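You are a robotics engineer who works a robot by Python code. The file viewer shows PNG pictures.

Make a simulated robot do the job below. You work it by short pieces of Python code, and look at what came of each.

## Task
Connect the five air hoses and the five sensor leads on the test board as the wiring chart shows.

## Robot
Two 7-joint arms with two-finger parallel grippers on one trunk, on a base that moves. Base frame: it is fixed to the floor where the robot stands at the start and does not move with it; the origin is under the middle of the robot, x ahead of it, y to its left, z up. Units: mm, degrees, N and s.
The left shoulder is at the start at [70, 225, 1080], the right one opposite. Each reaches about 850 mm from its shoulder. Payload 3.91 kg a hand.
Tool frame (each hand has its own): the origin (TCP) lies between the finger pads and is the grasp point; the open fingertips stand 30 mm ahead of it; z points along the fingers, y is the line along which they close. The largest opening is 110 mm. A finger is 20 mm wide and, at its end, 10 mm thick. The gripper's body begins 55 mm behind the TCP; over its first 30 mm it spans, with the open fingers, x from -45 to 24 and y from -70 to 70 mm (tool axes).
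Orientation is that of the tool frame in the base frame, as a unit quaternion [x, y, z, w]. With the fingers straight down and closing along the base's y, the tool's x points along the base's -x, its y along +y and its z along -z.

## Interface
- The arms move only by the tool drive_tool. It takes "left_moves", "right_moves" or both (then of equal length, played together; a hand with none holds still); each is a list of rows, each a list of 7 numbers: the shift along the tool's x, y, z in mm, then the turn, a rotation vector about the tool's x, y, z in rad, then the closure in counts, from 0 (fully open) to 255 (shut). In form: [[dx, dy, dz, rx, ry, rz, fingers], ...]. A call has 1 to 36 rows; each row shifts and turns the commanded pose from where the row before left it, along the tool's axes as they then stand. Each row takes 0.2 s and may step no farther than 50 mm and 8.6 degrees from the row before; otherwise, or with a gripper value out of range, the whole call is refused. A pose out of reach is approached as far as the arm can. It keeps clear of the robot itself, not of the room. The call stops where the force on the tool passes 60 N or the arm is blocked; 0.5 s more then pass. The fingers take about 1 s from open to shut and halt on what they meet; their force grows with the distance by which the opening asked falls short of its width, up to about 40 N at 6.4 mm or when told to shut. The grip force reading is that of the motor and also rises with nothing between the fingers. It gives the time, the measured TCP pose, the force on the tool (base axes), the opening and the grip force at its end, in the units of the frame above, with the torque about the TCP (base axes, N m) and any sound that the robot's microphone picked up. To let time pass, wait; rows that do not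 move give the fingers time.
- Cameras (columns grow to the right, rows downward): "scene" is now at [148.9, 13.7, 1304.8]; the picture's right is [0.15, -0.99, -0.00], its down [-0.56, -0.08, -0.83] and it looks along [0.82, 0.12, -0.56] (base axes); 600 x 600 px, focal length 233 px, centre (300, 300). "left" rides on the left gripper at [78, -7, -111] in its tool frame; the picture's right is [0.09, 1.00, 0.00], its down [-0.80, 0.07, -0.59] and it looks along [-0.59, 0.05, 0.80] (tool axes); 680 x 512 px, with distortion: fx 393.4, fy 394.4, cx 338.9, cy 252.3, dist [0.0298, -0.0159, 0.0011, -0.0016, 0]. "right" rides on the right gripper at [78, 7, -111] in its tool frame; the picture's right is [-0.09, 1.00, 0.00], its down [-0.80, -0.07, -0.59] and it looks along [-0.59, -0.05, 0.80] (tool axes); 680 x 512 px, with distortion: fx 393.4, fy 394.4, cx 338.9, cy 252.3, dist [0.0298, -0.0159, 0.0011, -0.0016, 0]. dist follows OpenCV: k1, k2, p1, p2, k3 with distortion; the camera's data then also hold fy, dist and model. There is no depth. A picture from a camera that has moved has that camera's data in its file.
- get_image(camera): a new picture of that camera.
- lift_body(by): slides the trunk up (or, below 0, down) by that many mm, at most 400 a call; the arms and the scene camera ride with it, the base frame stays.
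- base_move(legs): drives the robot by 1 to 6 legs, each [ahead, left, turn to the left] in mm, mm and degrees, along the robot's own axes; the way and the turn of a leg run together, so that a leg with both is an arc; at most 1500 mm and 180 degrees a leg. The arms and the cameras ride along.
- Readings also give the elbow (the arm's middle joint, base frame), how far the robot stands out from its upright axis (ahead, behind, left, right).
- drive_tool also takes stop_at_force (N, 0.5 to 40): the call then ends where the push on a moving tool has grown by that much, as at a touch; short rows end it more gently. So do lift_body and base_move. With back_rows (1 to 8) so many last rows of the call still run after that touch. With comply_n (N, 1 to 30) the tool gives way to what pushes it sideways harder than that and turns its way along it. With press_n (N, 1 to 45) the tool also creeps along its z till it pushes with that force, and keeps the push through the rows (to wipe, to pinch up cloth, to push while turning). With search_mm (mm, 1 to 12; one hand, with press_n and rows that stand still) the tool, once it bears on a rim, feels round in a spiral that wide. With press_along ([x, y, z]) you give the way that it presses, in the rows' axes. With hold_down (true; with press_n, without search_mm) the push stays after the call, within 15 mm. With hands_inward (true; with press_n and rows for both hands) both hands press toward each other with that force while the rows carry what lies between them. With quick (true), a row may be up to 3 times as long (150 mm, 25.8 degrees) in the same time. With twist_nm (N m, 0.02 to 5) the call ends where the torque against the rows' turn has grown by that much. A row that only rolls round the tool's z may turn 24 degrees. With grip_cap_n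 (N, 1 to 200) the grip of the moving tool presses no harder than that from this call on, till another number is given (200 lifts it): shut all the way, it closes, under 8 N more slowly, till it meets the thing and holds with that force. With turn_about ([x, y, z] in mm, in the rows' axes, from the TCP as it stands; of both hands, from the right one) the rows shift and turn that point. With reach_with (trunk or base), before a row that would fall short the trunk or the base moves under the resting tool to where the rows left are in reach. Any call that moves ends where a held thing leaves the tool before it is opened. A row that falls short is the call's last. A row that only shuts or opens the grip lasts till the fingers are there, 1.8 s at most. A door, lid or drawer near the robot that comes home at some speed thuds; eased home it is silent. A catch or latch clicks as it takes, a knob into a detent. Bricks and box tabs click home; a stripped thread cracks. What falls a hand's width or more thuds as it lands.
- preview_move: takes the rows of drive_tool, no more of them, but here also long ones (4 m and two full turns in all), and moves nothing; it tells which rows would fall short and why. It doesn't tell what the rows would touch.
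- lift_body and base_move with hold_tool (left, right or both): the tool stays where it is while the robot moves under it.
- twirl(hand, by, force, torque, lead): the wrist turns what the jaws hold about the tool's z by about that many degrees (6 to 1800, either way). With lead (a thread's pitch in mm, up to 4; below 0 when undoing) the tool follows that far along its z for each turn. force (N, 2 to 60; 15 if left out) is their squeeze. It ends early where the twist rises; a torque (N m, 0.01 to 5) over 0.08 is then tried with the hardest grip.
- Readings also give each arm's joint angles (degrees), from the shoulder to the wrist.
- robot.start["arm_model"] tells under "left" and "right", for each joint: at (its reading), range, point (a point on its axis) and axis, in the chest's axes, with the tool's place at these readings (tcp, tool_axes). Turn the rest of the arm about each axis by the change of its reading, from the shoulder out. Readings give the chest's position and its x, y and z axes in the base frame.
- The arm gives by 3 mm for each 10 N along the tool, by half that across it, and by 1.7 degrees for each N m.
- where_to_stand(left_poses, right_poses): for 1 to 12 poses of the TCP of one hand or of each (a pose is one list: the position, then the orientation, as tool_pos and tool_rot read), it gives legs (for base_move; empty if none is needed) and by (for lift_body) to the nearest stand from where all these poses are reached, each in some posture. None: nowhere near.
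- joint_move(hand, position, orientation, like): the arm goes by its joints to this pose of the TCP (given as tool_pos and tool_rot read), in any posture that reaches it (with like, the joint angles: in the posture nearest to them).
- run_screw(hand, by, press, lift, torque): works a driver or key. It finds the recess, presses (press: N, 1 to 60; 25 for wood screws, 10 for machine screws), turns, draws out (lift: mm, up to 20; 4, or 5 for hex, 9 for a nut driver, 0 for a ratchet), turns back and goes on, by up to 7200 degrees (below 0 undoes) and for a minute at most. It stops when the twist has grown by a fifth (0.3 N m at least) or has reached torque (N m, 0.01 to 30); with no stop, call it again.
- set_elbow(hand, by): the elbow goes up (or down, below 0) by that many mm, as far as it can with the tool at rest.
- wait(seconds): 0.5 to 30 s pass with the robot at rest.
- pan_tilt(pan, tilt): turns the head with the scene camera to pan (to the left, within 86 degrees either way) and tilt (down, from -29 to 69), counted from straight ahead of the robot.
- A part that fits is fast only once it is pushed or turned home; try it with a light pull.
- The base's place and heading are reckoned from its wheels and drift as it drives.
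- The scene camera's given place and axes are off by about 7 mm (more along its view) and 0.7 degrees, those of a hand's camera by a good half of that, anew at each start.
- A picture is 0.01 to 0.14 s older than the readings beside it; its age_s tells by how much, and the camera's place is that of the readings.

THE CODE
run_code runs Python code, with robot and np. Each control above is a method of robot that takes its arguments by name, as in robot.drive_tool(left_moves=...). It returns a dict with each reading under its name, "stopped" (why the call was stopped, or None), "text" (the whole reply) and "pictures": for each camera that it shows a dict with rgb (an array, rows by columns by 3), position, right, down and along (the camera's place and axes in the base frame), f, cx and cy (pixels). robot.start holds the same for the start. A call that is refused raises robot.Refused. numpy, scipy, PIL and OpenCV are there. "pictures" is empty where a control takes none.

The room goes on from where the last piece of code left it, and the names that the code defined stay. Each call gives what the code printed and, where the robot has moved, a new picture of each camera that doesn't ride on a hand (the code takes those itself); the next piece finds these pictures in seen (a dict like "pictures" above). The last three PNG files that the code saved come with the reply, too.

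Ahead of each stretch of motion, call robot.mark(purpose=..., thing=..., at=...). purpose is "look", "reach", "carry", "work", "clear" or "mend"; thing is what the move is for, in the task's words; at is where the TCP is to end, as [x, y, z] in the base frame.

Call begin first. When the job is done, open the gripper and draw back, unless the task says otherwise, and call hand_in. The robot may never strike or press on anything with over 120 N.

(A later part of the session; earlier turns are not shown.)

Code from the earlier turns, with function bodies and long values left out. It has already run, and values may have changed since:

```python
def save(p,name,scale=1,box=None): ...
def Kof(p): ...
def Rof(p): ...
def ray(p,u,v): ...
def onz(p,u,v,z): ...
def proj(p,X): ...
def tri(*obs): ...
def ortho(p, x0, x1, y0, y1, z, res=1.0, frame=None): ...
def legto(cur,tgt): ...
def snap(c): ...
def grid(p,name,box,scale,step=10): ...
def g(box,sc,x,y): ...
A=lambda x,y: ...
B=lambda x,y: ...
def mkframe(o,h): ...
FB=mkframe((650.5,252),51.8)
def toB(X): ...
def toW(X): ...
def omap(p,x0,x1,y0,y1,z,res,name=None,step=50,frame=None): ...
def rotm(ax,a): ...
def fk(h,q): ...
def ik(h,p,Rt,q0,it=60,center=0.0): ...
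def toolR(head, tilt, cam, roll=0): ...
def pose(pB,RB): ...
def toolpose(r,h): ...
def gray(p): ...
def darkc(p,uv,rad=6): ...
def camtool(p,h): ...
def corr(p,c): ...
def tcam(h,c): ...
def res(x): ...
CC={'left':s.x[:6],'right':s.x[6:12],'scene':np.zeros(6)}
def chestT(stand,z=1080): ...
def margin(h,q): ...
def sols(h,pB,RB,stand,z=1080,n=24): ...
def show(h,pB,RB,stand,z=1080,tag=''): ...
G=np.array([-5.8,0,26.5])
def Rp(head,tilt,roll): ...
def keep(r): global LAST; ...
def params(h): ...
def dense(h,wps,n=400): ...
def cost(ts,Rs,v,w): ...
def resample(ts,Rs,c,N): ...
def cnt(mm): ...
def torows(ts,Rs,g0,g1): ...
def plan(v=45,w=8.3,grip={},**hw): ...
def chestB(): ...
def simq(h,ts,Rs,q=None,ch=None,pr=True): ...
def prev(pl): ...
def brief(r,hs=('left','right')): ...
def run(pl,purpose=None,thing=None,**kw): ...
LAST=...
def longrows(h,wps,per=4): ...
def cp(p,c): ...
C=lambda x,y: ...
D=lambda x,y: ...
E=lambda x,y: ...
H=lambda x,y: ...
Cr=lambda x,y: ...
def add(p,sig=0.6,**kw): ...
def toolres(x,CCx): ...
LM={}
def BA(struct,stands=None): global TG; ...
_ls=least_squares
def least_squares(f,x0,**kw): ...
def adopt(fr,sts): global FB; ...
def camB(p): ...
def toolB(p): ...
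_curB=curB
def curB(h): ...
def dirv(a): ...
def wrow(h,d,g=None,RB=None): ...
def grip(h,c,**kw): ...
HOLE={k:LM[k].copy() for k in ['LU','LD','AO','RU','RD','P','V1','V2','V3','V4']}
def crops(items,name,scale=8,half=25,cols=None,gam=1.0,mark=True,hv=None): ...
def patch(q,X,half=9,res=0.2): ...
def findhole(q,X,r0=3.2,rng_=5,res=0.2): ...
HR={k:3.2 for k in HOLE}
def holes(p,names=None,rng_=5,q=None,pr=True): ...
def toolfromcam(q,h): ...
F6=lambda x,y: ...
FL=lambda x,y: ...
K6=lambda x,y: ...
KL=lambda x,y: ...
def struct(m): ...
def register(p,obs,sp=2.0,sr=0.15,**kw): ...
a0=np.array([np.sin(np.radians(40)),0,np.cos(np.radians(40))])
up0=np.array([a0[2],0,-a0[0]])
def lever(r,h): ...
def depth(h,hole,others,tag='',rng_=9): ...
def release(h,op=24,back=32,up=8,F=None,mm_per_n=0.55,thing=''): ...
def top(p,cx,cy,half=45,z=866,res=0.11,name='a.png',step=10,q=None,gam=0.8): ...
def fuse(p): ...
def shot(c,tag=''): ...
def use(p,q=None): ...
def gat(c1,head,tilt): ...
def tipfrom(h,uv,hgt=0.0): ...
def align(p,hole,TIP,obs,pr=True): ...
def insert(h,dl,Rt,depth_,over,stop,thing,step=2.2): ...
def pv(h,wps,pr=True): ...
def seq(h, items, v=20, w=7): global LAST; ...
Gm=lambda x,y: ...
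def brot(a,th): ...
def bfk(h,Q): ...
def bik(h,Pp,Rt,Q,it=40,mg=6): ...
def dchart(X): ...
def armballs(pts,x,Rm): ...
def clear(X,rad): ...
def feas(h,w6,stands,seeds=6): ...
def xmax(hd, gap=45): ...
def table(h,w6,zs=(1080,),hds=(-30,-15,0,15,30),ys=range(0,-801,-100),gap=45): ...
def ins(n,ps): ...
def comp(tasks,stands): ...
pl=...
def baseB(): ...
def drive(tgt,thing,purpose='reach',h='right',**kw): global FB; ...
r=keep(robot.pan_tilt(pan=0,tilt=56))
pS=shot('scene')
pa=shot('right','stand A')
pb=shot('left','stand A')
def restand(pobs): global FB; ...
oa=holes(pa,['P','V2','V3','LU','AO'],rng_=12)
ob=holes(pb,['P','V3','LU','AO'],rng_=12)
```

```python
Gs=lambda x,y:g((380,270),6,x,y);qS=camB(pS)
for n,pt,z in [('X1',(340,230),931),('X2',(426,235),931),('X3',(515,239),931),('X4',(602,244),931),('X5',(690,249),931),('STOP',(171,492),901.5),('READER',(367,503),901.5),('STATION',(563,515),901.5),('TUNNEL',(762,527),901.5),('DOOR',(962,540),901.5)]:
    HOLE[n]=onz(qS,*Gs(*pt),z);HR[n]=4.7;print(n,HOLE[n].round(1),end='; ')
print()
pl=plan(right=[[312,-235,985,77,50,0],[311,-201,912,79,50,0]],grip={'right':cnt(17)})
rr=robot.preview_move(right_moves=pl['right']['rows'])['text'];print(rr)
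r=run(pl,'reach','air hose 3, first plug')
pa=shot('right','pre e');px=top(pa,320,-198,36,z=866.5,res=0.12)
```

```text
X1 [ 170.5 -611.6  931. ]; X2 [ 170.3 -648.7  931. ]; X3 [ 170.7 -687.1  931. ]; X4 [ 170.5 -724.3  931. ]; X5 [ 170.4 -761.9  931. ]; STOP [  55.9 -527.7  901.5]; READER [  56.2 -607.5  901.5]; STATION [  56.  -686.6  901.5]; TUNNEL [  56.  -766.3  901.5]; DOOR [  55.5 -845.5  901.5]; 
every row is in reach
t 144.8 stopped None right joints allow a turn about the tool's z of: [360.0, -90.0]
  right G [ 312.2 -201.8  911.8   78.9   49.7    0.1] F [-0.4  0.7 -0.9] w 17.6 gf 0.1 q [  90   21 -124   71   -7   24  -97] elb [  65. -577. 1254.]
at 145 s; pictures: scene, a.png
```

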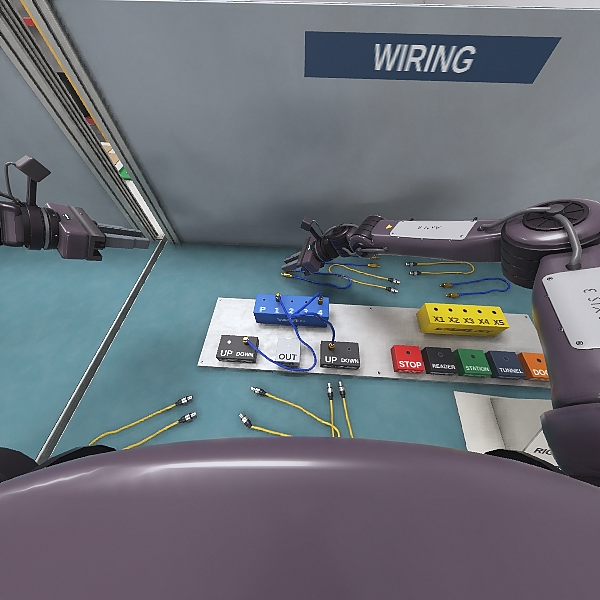

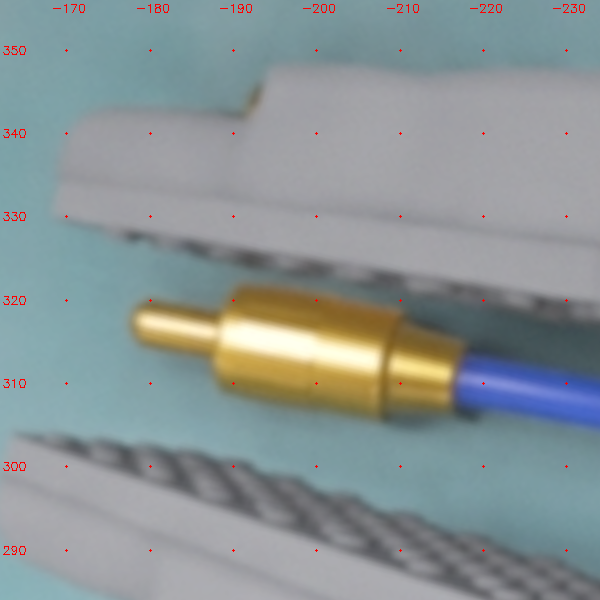

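```python
def godown(h,p,tip,hd,op,off=0,s=27.3,z=866.0,hh=None,thing='',v=16):
    use(p);gp=np.array([tip[0],tip[1],0])-s*dirv(hd)+off*dirv(hd+90);hh=hd if hh is None else hh
    pl=plan(v=v,grip={h:cnt(op)},**{h:[[gp[0],gp[1],z+20,hh,50,0],[gp[0],gp[1],z,hh,50,0]]})
    r=run(pl,'reach',thing);pb=shot(h,'low');crops([(pb,(340,205))],'a.png',4,55,gam=0.8,mark=False,hv=75);return pb
pb=godown('right',pa,(317.5,-177.5),80,19,off=1.7,thing='air hose 3, first plug')
```

```text
t 146.2 stopped None right joints allow a turn about the tool's z of: [360.0, -90.0]
  right G [ 311.6 -202.6  867.3   80.4   50.1   -0. ] F [ 0.2 -1.1  0.4] w 18.5 gf 0.2 q [  84   19 -125   64   -4   26 -100] elb [  65. -567. 1219.]
at 146 s; pictures: scene, a.png
```

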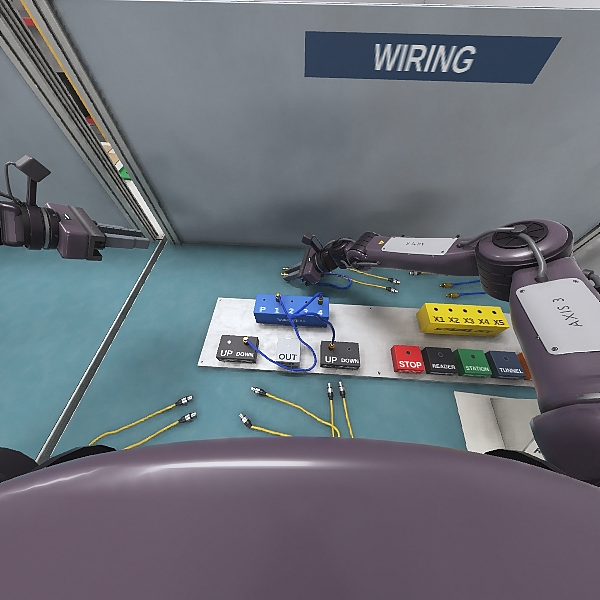

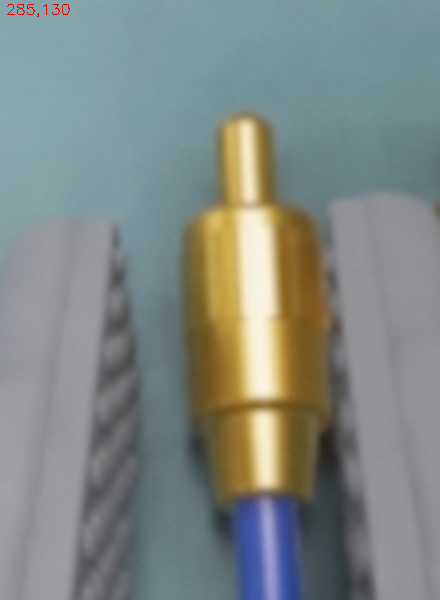

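```python
r=grip('right',255);zg=params('right')[2]
pb=shot('right','held e on table');g0=params('right');hp=HOLE['P']
pl=plan(v=35,w=8.3,right=[[g0[0]-3,g0[1]+3,g0[2]+45,79,50,0],[255,-150,1020,50,45,75],[hp[0]+5,hp[1]+6,hp[2]+85,17,40,170],[hp[0],hp[1],hp[2]+34,15,40,180]])
print(robot.preview_move(right_moves=pl['right']['rows'])['text']);lg=simq('right',pl['right']['ts'],pl['right']['Rs'])
crops([(pb,(340,205))],'a.png',5,40,gam=0.7,mark=False,hv=80)
```

```text
t 147.0 stopped None right joints allow a turn about the tool's z of: [360.0, -90.0]
  right G [ 311.9 -202.5  867.2   80.4   50.1   -0. ] F [-0.8  0.6  0.3] w 12.7 gf 39.7 q [  84   19 -125   64   -4   26 -100] elb [  66. -564. 1224.]
every row is in reach
  right 0 [  83.   18. -123.   63.   -5.   27. -101.] e0 elb [  66. -560. 1218.] wr [ 285. -363. 1010.]
  right 5 [  90.   27. -108.   84.  -23.    8.  -77.] e0 elb [  58. -602. 1260.] wr [ 240. -329. 1122.]
  right 10 [ 86.  27. -94.  92. -38. -10. -37.] e0 elb [  57. -601. 1244.] wr [ 196. -293. 1162.]
  right 15 [ 80.  25. -84.  98. -50. -26.   7.] e0 elb [  58. -588. 1217.] wr [ 151. -265. 1175.]
  right 20 [ 74.  19. -77. 102. -65. -42.  55.] e0 elb [  60. -560. 1190.] wr [ 105. -239. 1178.]
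  right 25 [ 79.  11. -82. 102. -80. -46. 116.] e0 elb [  71. -517. 1212.] wr [  64. -210. 1179.]
  right 30 [ 86.   3. -95. 101. -81. -45. 170.] e0 elb [  75. -478. 1242.] wr [  34. -190. 1144.]
  right 31 [ 80.   4. -93.  99. -82. -50. 170.] e0 elb [  71. -482. 1212.] wr [  33. -191. 1127.]
at 147 s; pictures: scene, a.png
```

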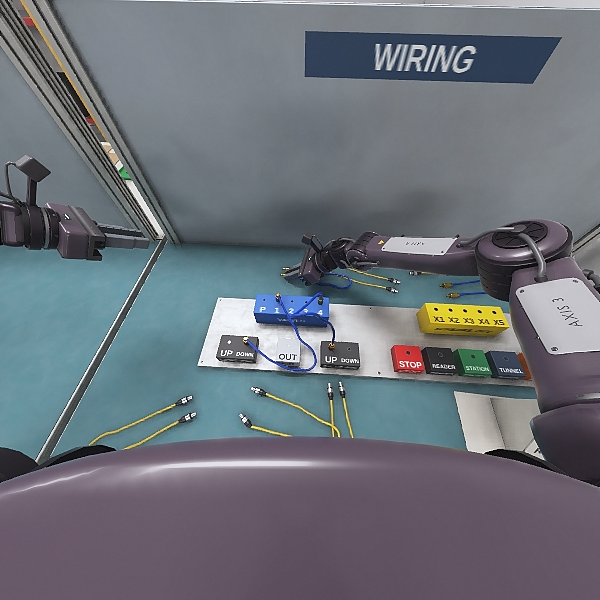

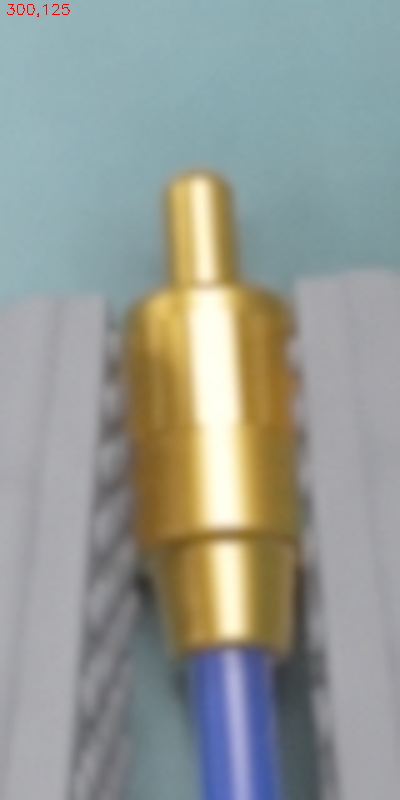

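```python
pl=plan(v=35,w=8.3,right=[[g0[0]-3,g0[1]+3,g0[2]+45,79,50,0],[255,-150,1020,55,45,75],[hp[0]+5,hp[1]+6,hp[2]+85,29,40,170],[hp[0],hp[1],hp[2]+35,27,40,180]])
r=run(pl,'carry','air hose 3, first plug')
pa=shot('right','hover P');save(pa,'a.png',1.5,(0,0,680,320))
crops([(pa,(340,205))],'b.png',5,40,gam=0.7,mark=False,hv=80)
o=holes(pa,['P','V2','V3'],rng_=6)
```

```text
t 153.6 stopped None right joints allow a turn about the tool's z of: [210.0, -240.0]
  right G [ 170.3 -151.8  965.1   27.3   40.1  180.1] F [ 2.2 -3.1 -0.2] w 12.7 gf 40.1 q [ 78  13 -91 106 -68 -49 147] elb [  66. -531. 1204.]
P [2.1 2.5] 0.70 0.70 | V2 [2.4 1.4] 0.89 0.84 |
at 154 s; pictures: scene, a.png, b.png
```

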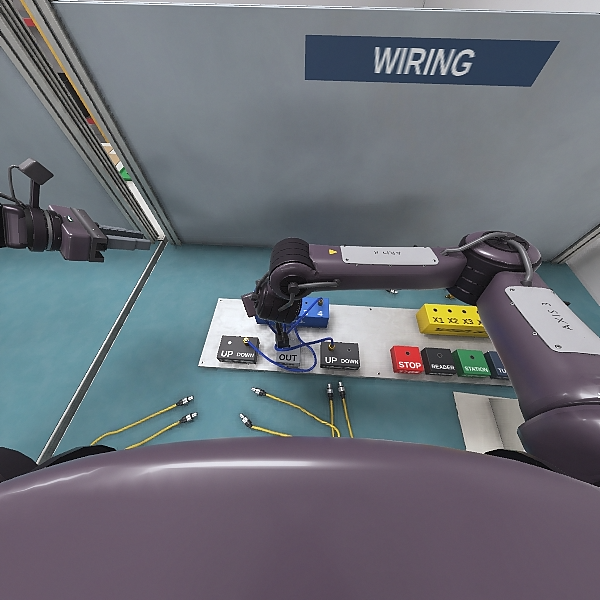

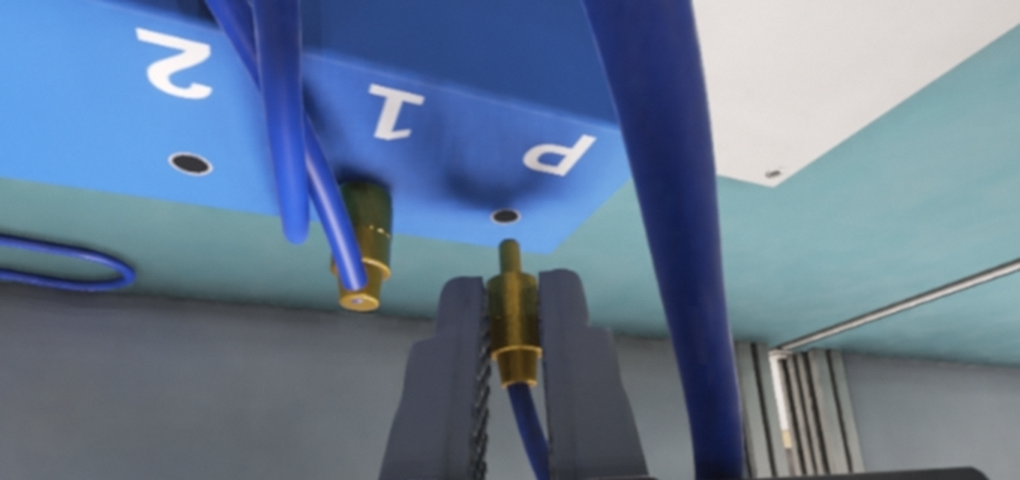

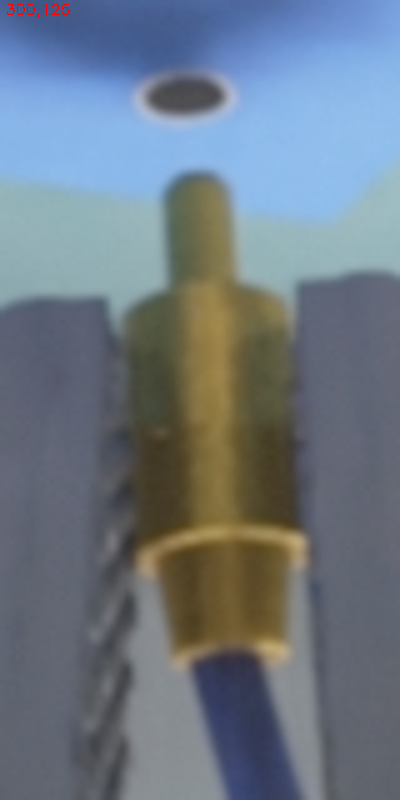

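```python
pS=shot('scene');pb=shot('left');save(pS,'a.png',7,(210,255,380,385));save(pb,'b.png',2.5,(300,0,680,330))
```

```text
at 154 s; pictures: a.png, b.png
```

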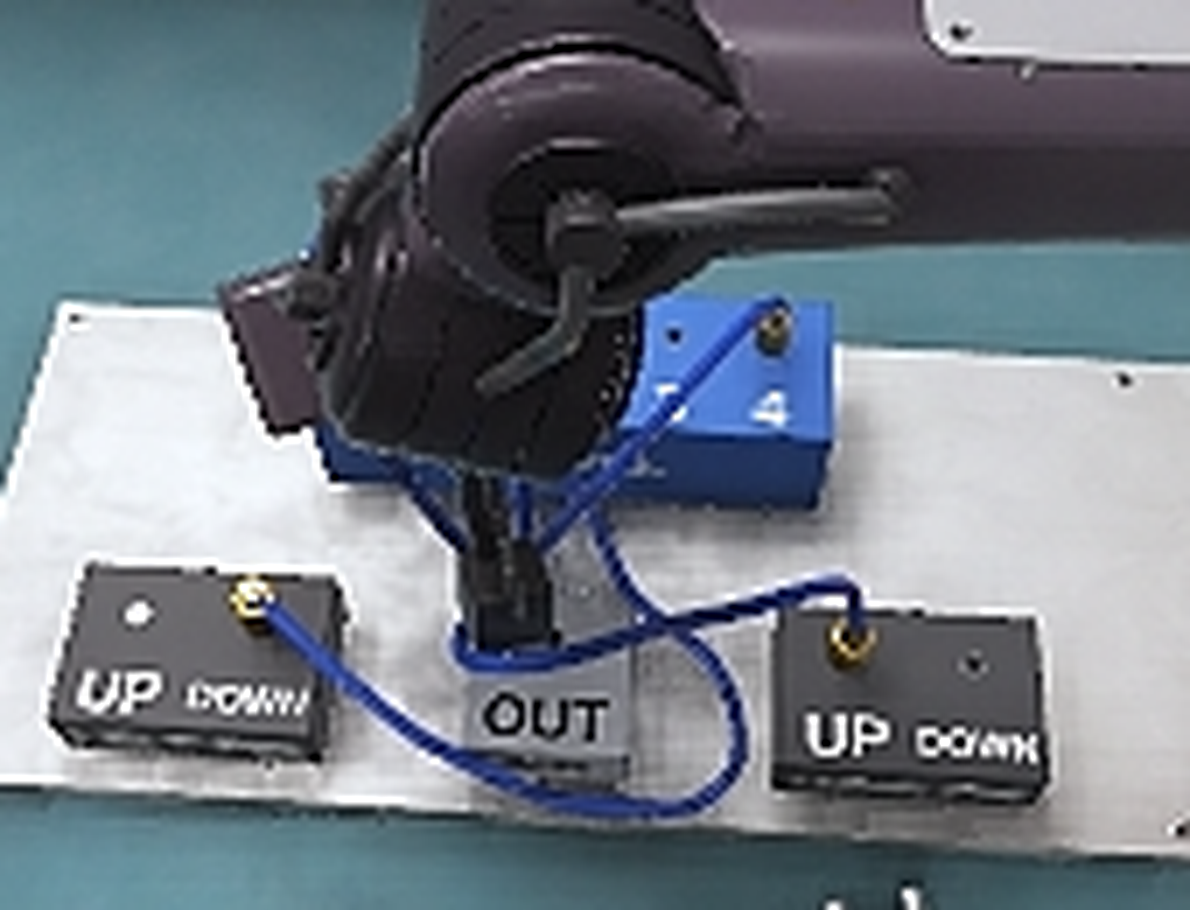

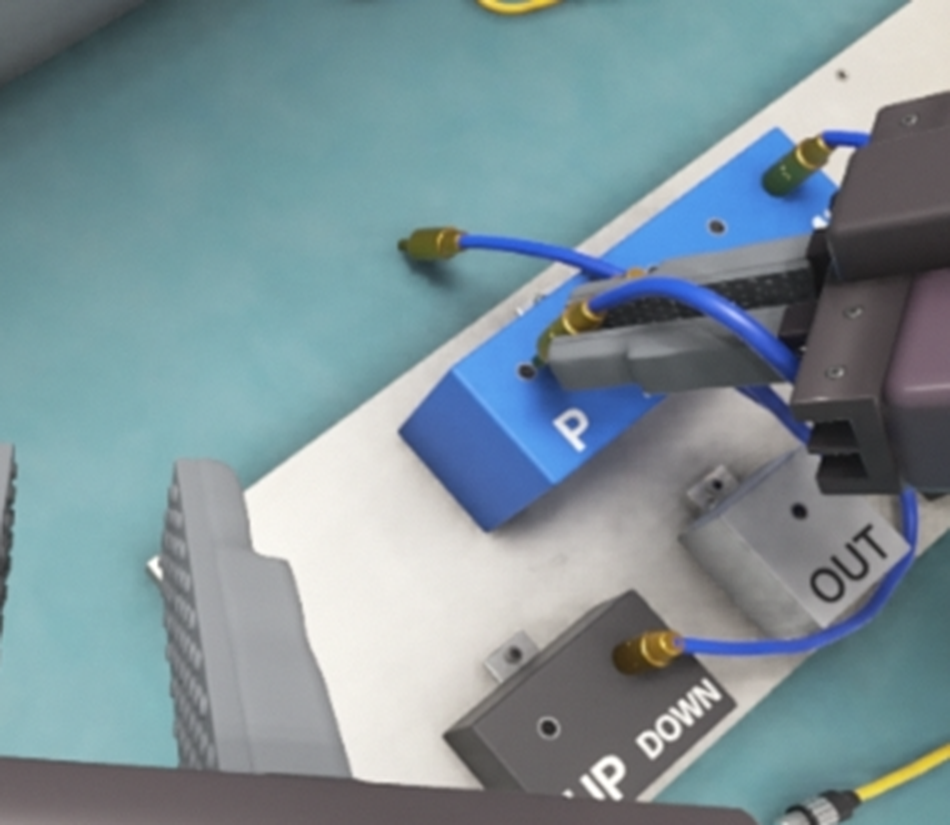

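```python
TIP,s_=tipfrom('right',(339.2,159.3),-1.3);print(TIP,s_,tipfrom('right',(345.8,255.5),-1.3))
dl,t,Rt=align(pa,'P',TIP,o)
r=insert('right',dl,Rt,12,9,22,'air hose 3 into valve port P',step=2.6)
pb,t,Rt=depth('right','P',['V2'],rng_=6);save(pb,'a.png',2.5,(240,110,440,280))
```

```text
[10.38 -0.11 47.81] 26.72684919479657 (array([-15.45,   0.18,  17.02]), -13.461824259554145)
reg shift [-0.32 -1.42 -1.09] [-0.02  0.08 -0.06] res [-0.   0.1  0.  -0.1]
delta [ 0.05 -0.67 -6.76] axis [-0.  0. -1.]
t 156.3 stopped None right joints allow a turn about the tool's z of: [200.0, -200.0] heard: snap
  right G [ 170.8 -152.6  945.1   27.    40.8  180.2] F [ 0.7 -2.2 14.7] w 12.7 gf 39.8 q [ 76  14 -94 105 -62 -51 143] elb [  65. -536. 1195.]
G-hole [-1.23 -0.33 13.7 ]
at 157 s; pictures: scene, a.png
```

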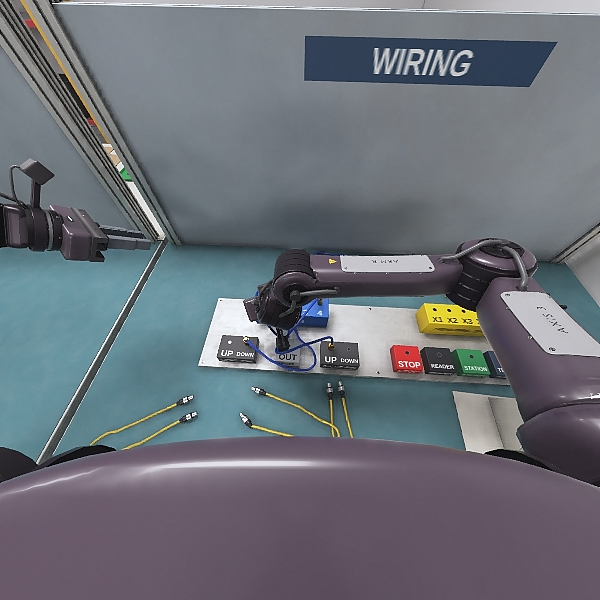

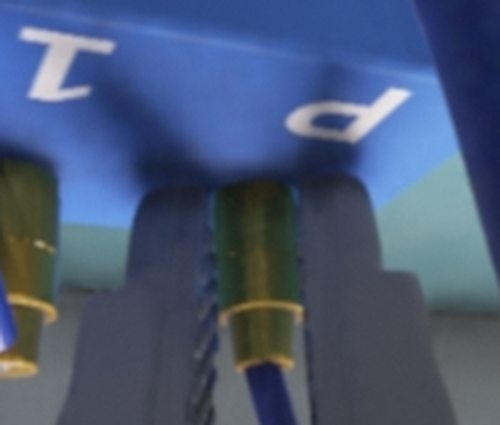

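```python
r=release('right',op=20,back=24,up=38,thing='air hose 3, first plug')
g0=params('right')
pl=plan(v=12,right=[[g0[0]+3,g0[1]-18,g0[2]+40,30,36,180],[g0[0]+12,g0[1]-35,g0[2]+85,35,30,180]])
r=run(pl,'clear','air hose 3, first plug',stop_at_force=5)
pS=shot('scene');pb=shot('left');save(pS,'a.png',5,(210,235,380,385));save(pb,'b.png',2,(300,0,680,330));pa=shot('right');save(pa,'c.png',1,(0,0,680,330))
```

```text
t 158.5 stopped None right joints allow a turn about the tool's z of: [20.0, -280.0]
  right G [ 151.8 -165.4  985.    28.1   40.5  180.2] F [ 6.5 -3.6 -3.7] w 19.4 gf 0.2 q [ 79  14 -89 112 -76 -49 154] elb [  67. -539. 1209.]
t 160.8 stopped stopped in row 5 (right hand): the force on the tool changed by as much as was asked; the commanded pose now lies on the row's line, as far along as the tool got right joints allow a turn about the tool's z of: [20.0, -340.0] stopped in row 5 (right hand): the force on the tool changed by as much as was asked; the commanded pose now lies on the row's line, as far along as the tool got
  right G [ 156.4 -179.6 1013.1   30.5   38.8  180.1] F [ 4.  -1.9 -4.1] w 19.5 gf 0.0 q [ 86  18 -90 115 -74 -40 153] elb [  67. -560. 1252.]
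at 161 s; pictures: scene, a.png, b.png, c.png
```

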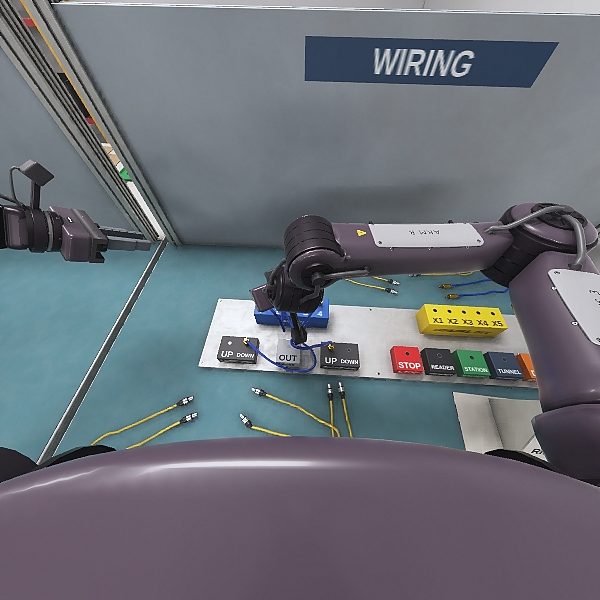

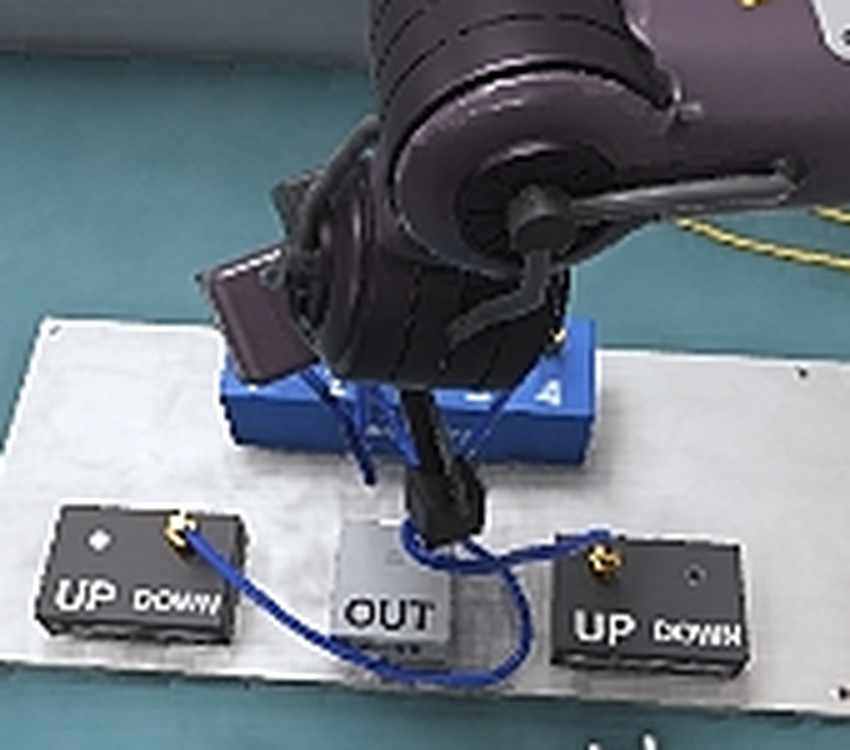

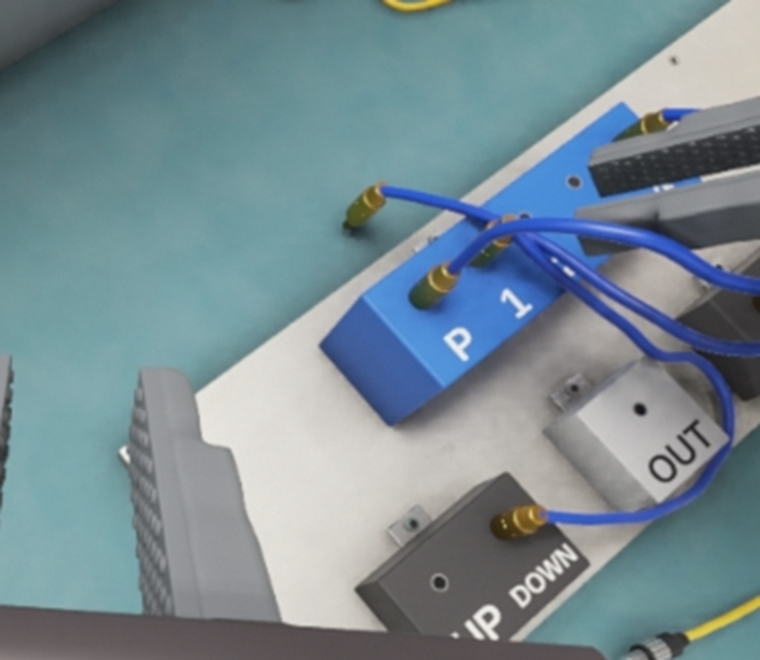

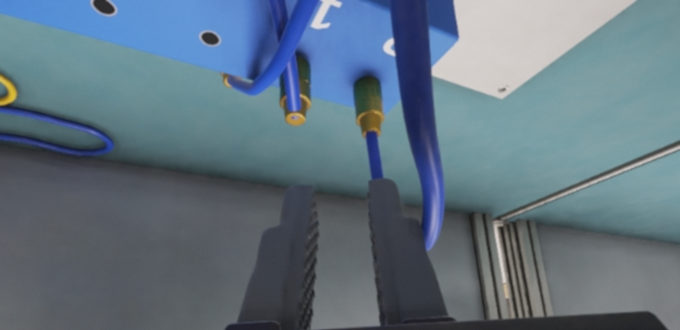

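```python
g0=params('right')
pl=plan(v=14,w=4,right=[[g0[0]+8,g0[1]-14,g0[2]+2,58,36,180]])
r=run(pl,'mend','air hose 1 (loop off the hand camera)',stop_at_force=6)
pS=shot('scene');save(pS,'a.png',5,(210,235,380,385))
```

```text
t 162.9 stopped None right joints allow a turn about the tool's z of: [70.0, -310.0]
  right G [ 161.5 -193.6 1015.5   57.9   35.4  180.9] F [-0.4 -0.1 -0.2] w 19.5 gf 0.1 q [ 86  32 -88 115 -58 -19 112] elb [  45. -627. 1250.]
at 163 s; pictures: scene, a.png
```

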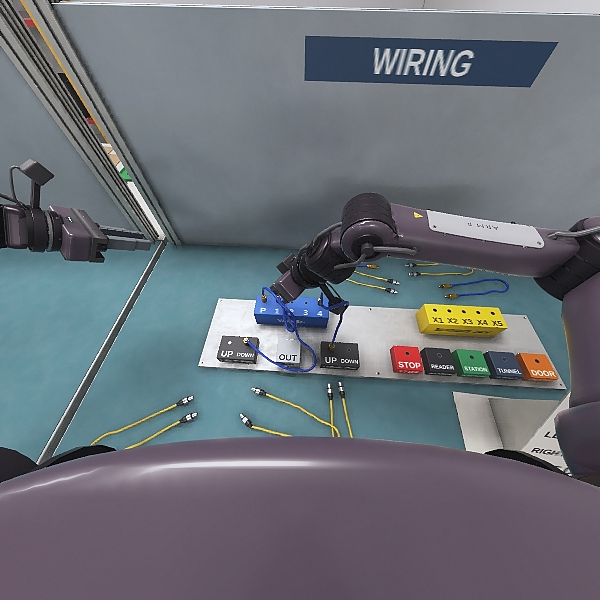

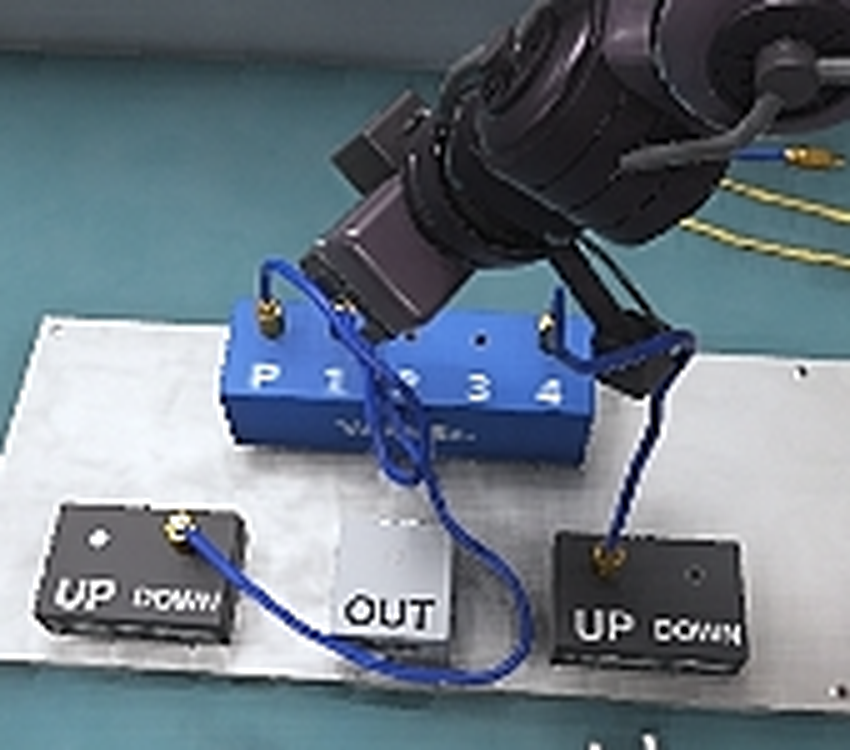

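```python
pb=shot('left');pa=shot('right');save(pb,'b.png',2.5,(400,20,680,250));save(pa,'c.png',1.5,(0,0,680,330))
```

```text
at 163 s; pictures: b.png, c.png
```

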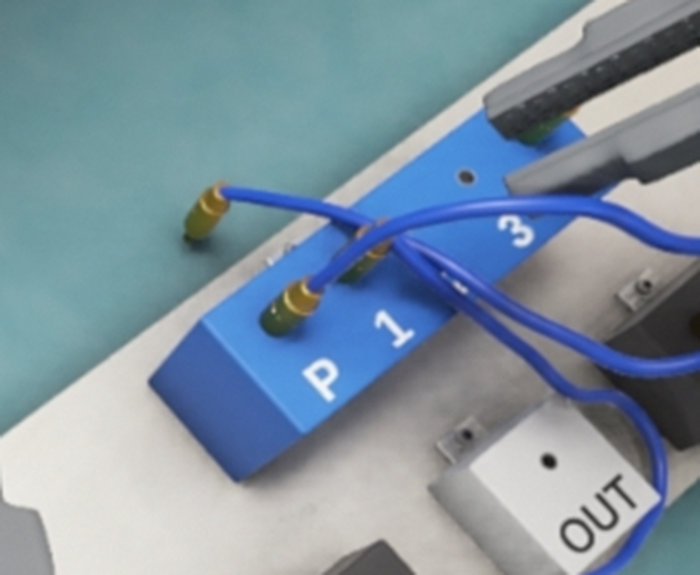

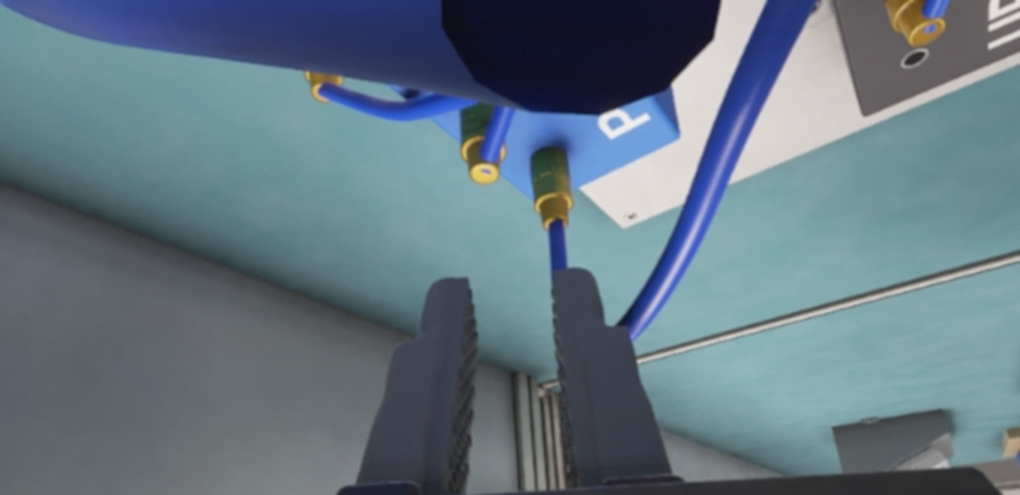

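```python
qL=register(pb,holes(pb,['LU','AO','V3']),sp=1.2);qR=register(pa,holes(pa,['LU']),sp=1.2)
Gl=lambda x,y:g((400,20),2.5,x,y)
jn,e=tri((qL,*Gl(222,190)),(qR,*H(320,92)));print(jn,e)
tp=onz(qL,*Gl(190,243),861);print(tp,np.linalg.norm(jn-tp),(tp-jn)/np.linalg.norm(jn-tp))
grid(pb,'a.png',(455,80,520,130),12,10)
```

```text
LU [ 0.9 -1.2] 0.65 0.83 | AO [ 1.2 -2.1] 0.95 0.68 | V3 [ 1.3 -2.7] 0.47 0.74 | 
reg shift [-0.45  0.06 -0.69] [ 0.16  0.02 -0.02] res [ 0.1 -0.2  0.1  0.2 -0.2  0. ]
LU [-0.5  1.5] 0.67 0.86 | 
reg shift [ 0.26 -0.35 -0.51] [-0.03  0.03  0.03] res [-0. -0.]
[ 236.36 -204.9   898.13] [0.2, 0.2]
[ 233.48 -203.69  861.  ] 37.258522931711404 [-0.08  0.03 -1.  ]
at 163 s; pictures: a.png
```

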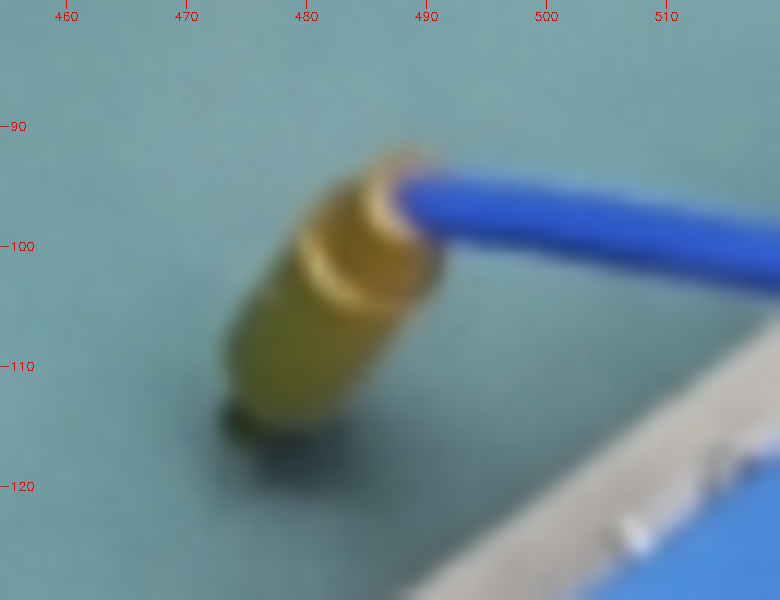

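```python
ha=HOLE['AO'];fp=np.array([235.5,-204.6,888]);ps=115
w_pre=[[205,-222,1035,80,36,180],[270,-250,1000,105,40,180],[*(fp-42*dirv(ps)+[0,0,14]),ps,40,180]]
for pa_ in (15,30):
    w_post=[[*fp,ps,40,180],[235,-200,960,112,40,180],[190,-175,1075,75,38,180],[75,-205,1060,pa_,38,180],[ha[0],ha[1],ha[2]+15,pa_,40,180]]
    lg=pv('right',w_pre+w_post,pr=pa_==30)
```

```text
right hand would fall short: row 29, 30, 31 (row 29: joint 5, 7 at its end (1 is at the shoulder); short by 4.0 mm and 2.0 degrees; another posture of the arm reaches the last pose; with reach_with the robot looks for a place from which the rows are in reach)
right hand would fall short: row 31 (row 31: joint 5, 7 at its end (1 is at the shoulder); short by 19.0 mm and 3.0 degrees; another posture of the arm reaches the last pose; with reach_with the robot looks for a place from which the rows are in reach)
  right 0 [ 85.  32. -89. 114. -57. -18. 111.] e0 elb [  46. -627. 1250.] wr [  92. -304. 1188.]
  right 5 [ 89.  36. -89.  98. -56.  10.  74.] e0 elb [  37. -645. 1265.] wr [ 196. -357. 1206.]
  right 10 [  89.   19. -104.   58.  -57.   43.   32.] e0 elb [  68. -564. 1261.] wr [ 316. -384. 1130.]
  right 15 [  84.   15. -103.   58.  -55.   38.   32.] e0 elb [  71. -538. 1236.] wr [ 293. -333. 1092.]
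  right 20 [ 88.  29. -86.  90. -58.  15.  68.] e0 elb [  55. -608. 1263.] wr [ 214. -321. 1218.]
  right 25 [ 89.  32. -82. 113. -61. -12. 109.] e0 elb [  48. -623. 1267.] wr [ 100. -300. 1241.]
  right 30 [ 99.  18. -89. 129. -81. -29. 170.] e0 elb [  67. -554. 1316.] wr [ -24. -273. 1233.]
  right 35 [  74.   21. -101.  128.  -74.  -61.  162.] e0 elb [  54. -574. 1189.] wr [ -67. -299. 1095.]
  right 36 [  72.   24. -103.  128.  -65.  -64.  153.] e0 elb [  47. -587. 1179.] wr [ -68. -301. 1079.]
at 163 s; pictures: scene
```

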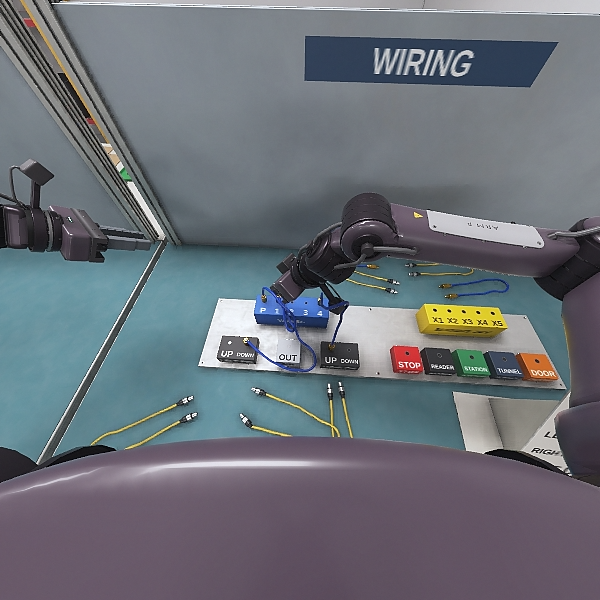

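```python
pl=plan(v=22,w=5,right=w_pre[:1],grip={'right':cnt(27)})
r=run(pl,'reach','air hose 3, second plug',stop_at_force=4)
if not r['stopped'] and np.linalg.norm(r['right_ft_force'])<2.5:
    pl=plan(v=35,right=w_pre[1:]);r=run(pl,'reach','air hose 3, second plug')
pa=shot('right','pre f');pb=shot('left');save(pa,'a.png',1.5,(0,0,680,330));save(pb,'b.png',2,(380,0,680,250))
```

```text
t 165.8 stopped None right joints allow a turn about the tool's z of: [100.0, -280.0]
  right G [ 206.5 -221.4 1036.4   79.8   36.1  179.9] F [0.3 0.2 0.9] w 27.4 gf 0.1 q [ 88  37 -87 101 -56   6  79] elb [  34. -648. 1263.]
t 167.7 stopped None right joints allow a turn about the tool's z of: [170.0, -240.0]
  right G [ 253.4 -242.2  900.7  115.    39.8  179.5] F [-0.   0.2  0.6] w 27.4 gf 0.0 q [  84   15 -107   53  -56   44   24] elb [  70. -541. 1227.]
at 168 s; pictures: scene, a.png, b.png
```

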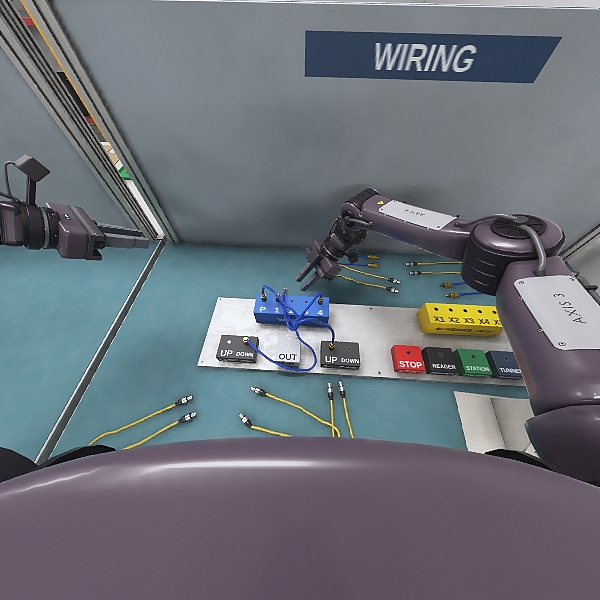

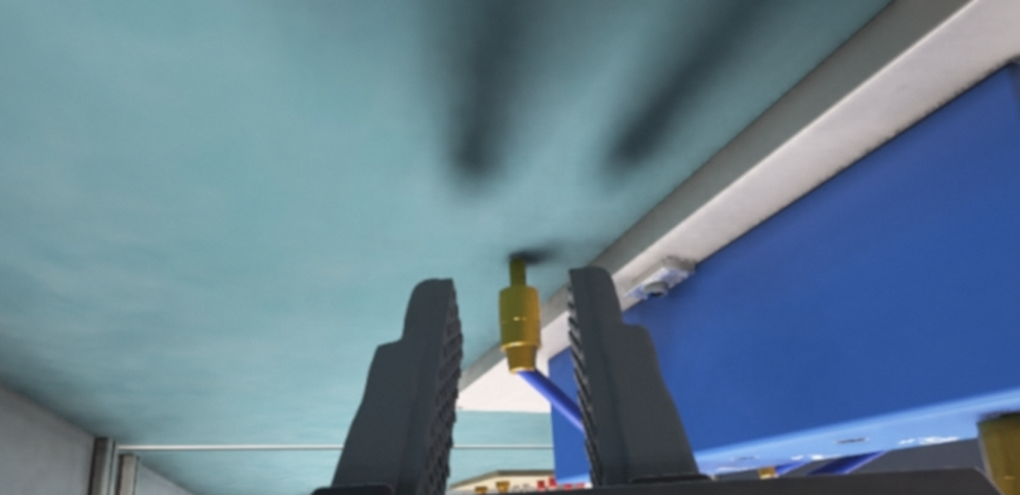

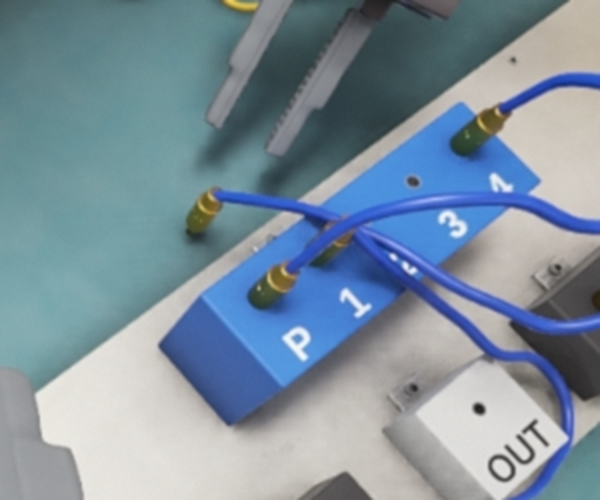

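```python
crops([(pa,(346,210))],'a.png',7,30,gam=0.7,mark=False,hv=48);crops([(pb,(482,106))],'b.png',14,18,gam=0.7,mark=False)
```

```text
at 168 s; pictures: a.png, b.png
```

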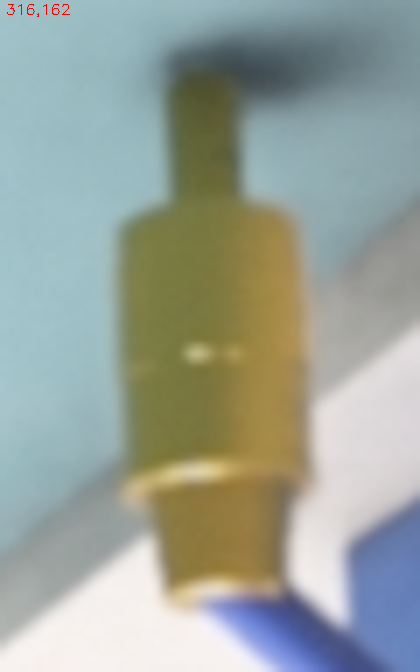

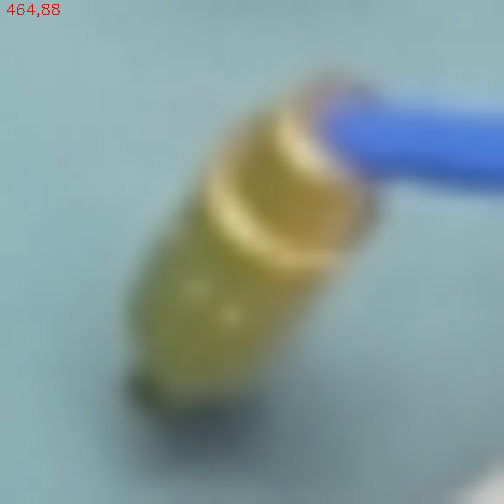

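```python
qL=register(pb,holes(pb,['LU','AO','V3'],pr=False),sp=1.2,pr=False);qR=camB(pa)
Ka=lambda x,y:g((316,162),7,x,y);Kb=lambda x,y:g((464,88),14,x,y)
tp,e1=tri((qR,*Ka(203,72)),(qL,*Kb(150,392)));jn,e2=tri((qR,*Ka(225,597)),(qL,*Kb(338,125)))
ax=(tp-jn)/np.linalg.norm(tp-jn);print(tp,e1,jn,e2,np.linalg.norm(tp-jn),ax,'fwd lean',np.degrees(np.arcsin(ax@dirv(115))),'side',np.degrees(np.arcsin(ax@dirv(205))))
```

```text
[ 235.67 -203.88  860.59] [0.0, 0.0] [ 235.27 -201.74  900.02] [0.1, 0.1] 39.492369226407234 [ 0.01 -0.05 -1.  ] fwd lean -3.052750967743682 side 0.7889620923175734
at 168 s; pictures: none, as the robot has not moved
```

```python
use(pa);gp=tp-27.3*ax
pl=plan(v=14,right=[[*(gp-18*dirv(115)+[0,0,1]),115,37.5,180],[*gp,115,37,180]],grip={'right':cnt(24)})
r=run(pl,'reach','air hose 3, second plug')
p1=shot('right','at f')
r=grip('right',255)
p2=shot('right','held f');pb=shot('left');crops([(p1,(340,205)),(p2,(340,205))],'a.png',5,40,gam=0.7,mark=False,hv=75);crops([(pb,(482,106))],'b.png',10,25,gam=0.7,mark=False)
```

```text
t 169.1 stopped None right joints allow a turn about the tool's z of: [170.0, -240.0]
  right G [ 234.6 -202.7  887.6  115.2   37.4  180.3] F [ 0.4 -0.8  0.5] w 24.4 gf 0.1 q [  82   12 -105   55  -55   36   29] elb [  75. -526. 1216.]
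t 169.8 stopped None right joints allow a turn about the tool's z of: [170.0, -240.0]
  right G [ 235.2 -202.9  887.7  115.6   36.9  180.9] F [-0.4  0.6  1.1] w 12.2 gf 40.3 q [  82   12 -105   55  -55   36   29] elb [  70. -521. 1218.]
at 170 s; pictures: scene, a.png, b.png
```

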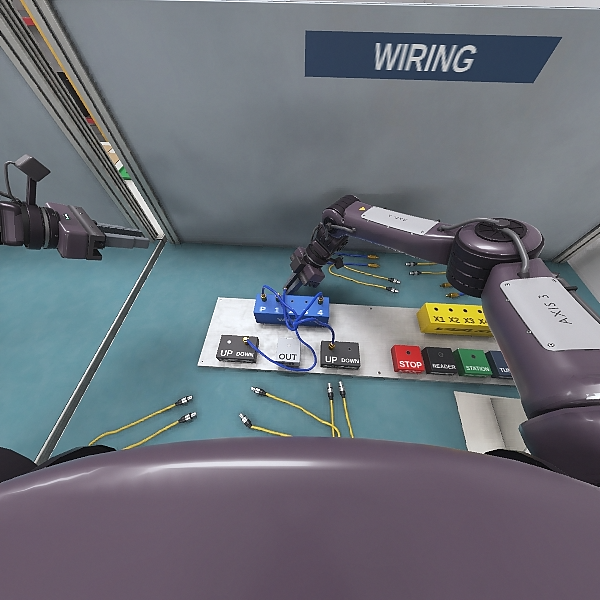

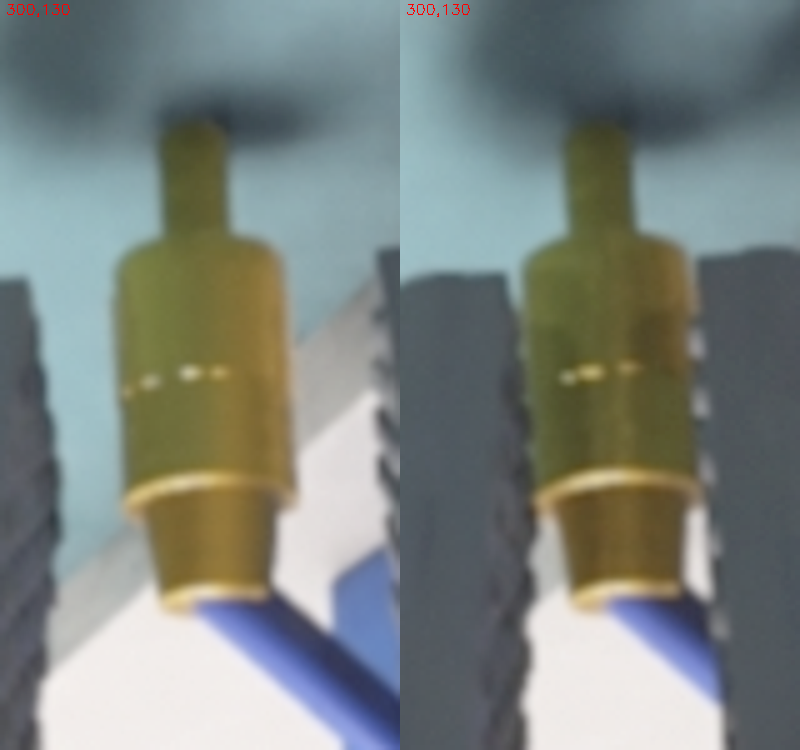

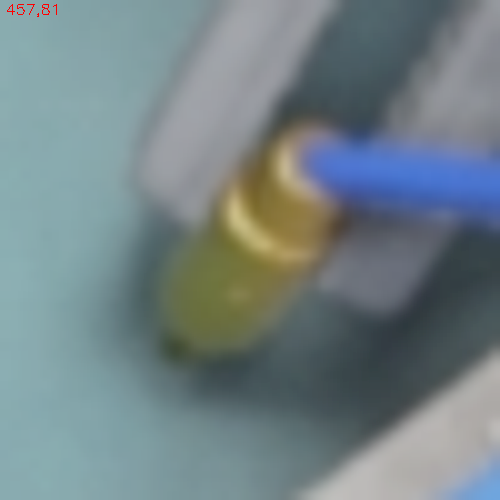

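```python
qL=register(pb,holes(pb,['LU','AO'],pr=False),sp=1.2,pr=False);qR=camB(p2)
Ka=lambda x,y:g((300,130),5,x-400,y);Kb=lambda x,y:g((457,81),10,x,y)
tp,e1=tri((qR,*Ka(598,122)),(qL,*Kb(178,350)));jn,e2=tri((qR,*Ka(627,595)),(qL,*Kb(313,160)))
t,Rt=toolfromcam(qR,'right');tt=(tp-t)@Rt;jj=(jn-t)@Rt;print(tt,jj,e1,e2,'phi',np.degrees(np.arctan2(*(tt-jj)[[0,2]])),'hgt',(tt-G)@up0,'s',(tt-G)@a0)
pl=plan(v=35,right=[[238,-203,950,113,38,180],[230,-180,1060,95,38,180],[205,-165,1095,50,38,180]])
r=run(pl,'carry','air hose 3, second plug')
b=baseB();r=drive([b[0]-170,b[1]-10,b[2]-3],'air hose 3, second plug','carry')
pS=shot('scene');save(pS,'a.png',4,(200,170,400,330))
```

```text
[12.67 -0.09 47.84] [-12.52  -0.08  17.58] [0.1, 0.1] [0.1, 0.1] phi 39.772967501671864 hgt 0.4292880511377293 s 28.223603900002537
t 172.7 stopped None right joints allow a turn about the tool's z of: [50.0, -330.0]
  right G [ 203.8 -167.7 1097.6   49.7   38.4  179.5] F [-0.6 -0.4 -1.4] w 12.2 gf 40.2 q [ 94  25 -82 108 -66 -16 122] elb [  57. -594. 1283.]
from [-308.06 -274.1     3.06] leg [-170.2   -5.4   -3. ]
t 174.7 stopped None
  left G [  25.3   45.6 1119.9  -44.9   50.1   -0.4] F [ 0.3 -0.5 -0.7] w 24.7 gf 0.1 q [ 125   97 -111  114  -57   22 -107] elb [-415.  234. 1247.]
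  right G [  39.4 -204.7 1096.7   46.7   38.3  179.6] F [ 0.  -0.2 -0.7] w 12.2 gf 40.1 q [ 94  25 -82 107 -66 -16 122] elb [-128. -623. 1281.]
base [-472.43 -286.51   -0.04]
at 175 s; pictures: scene, a.png
```

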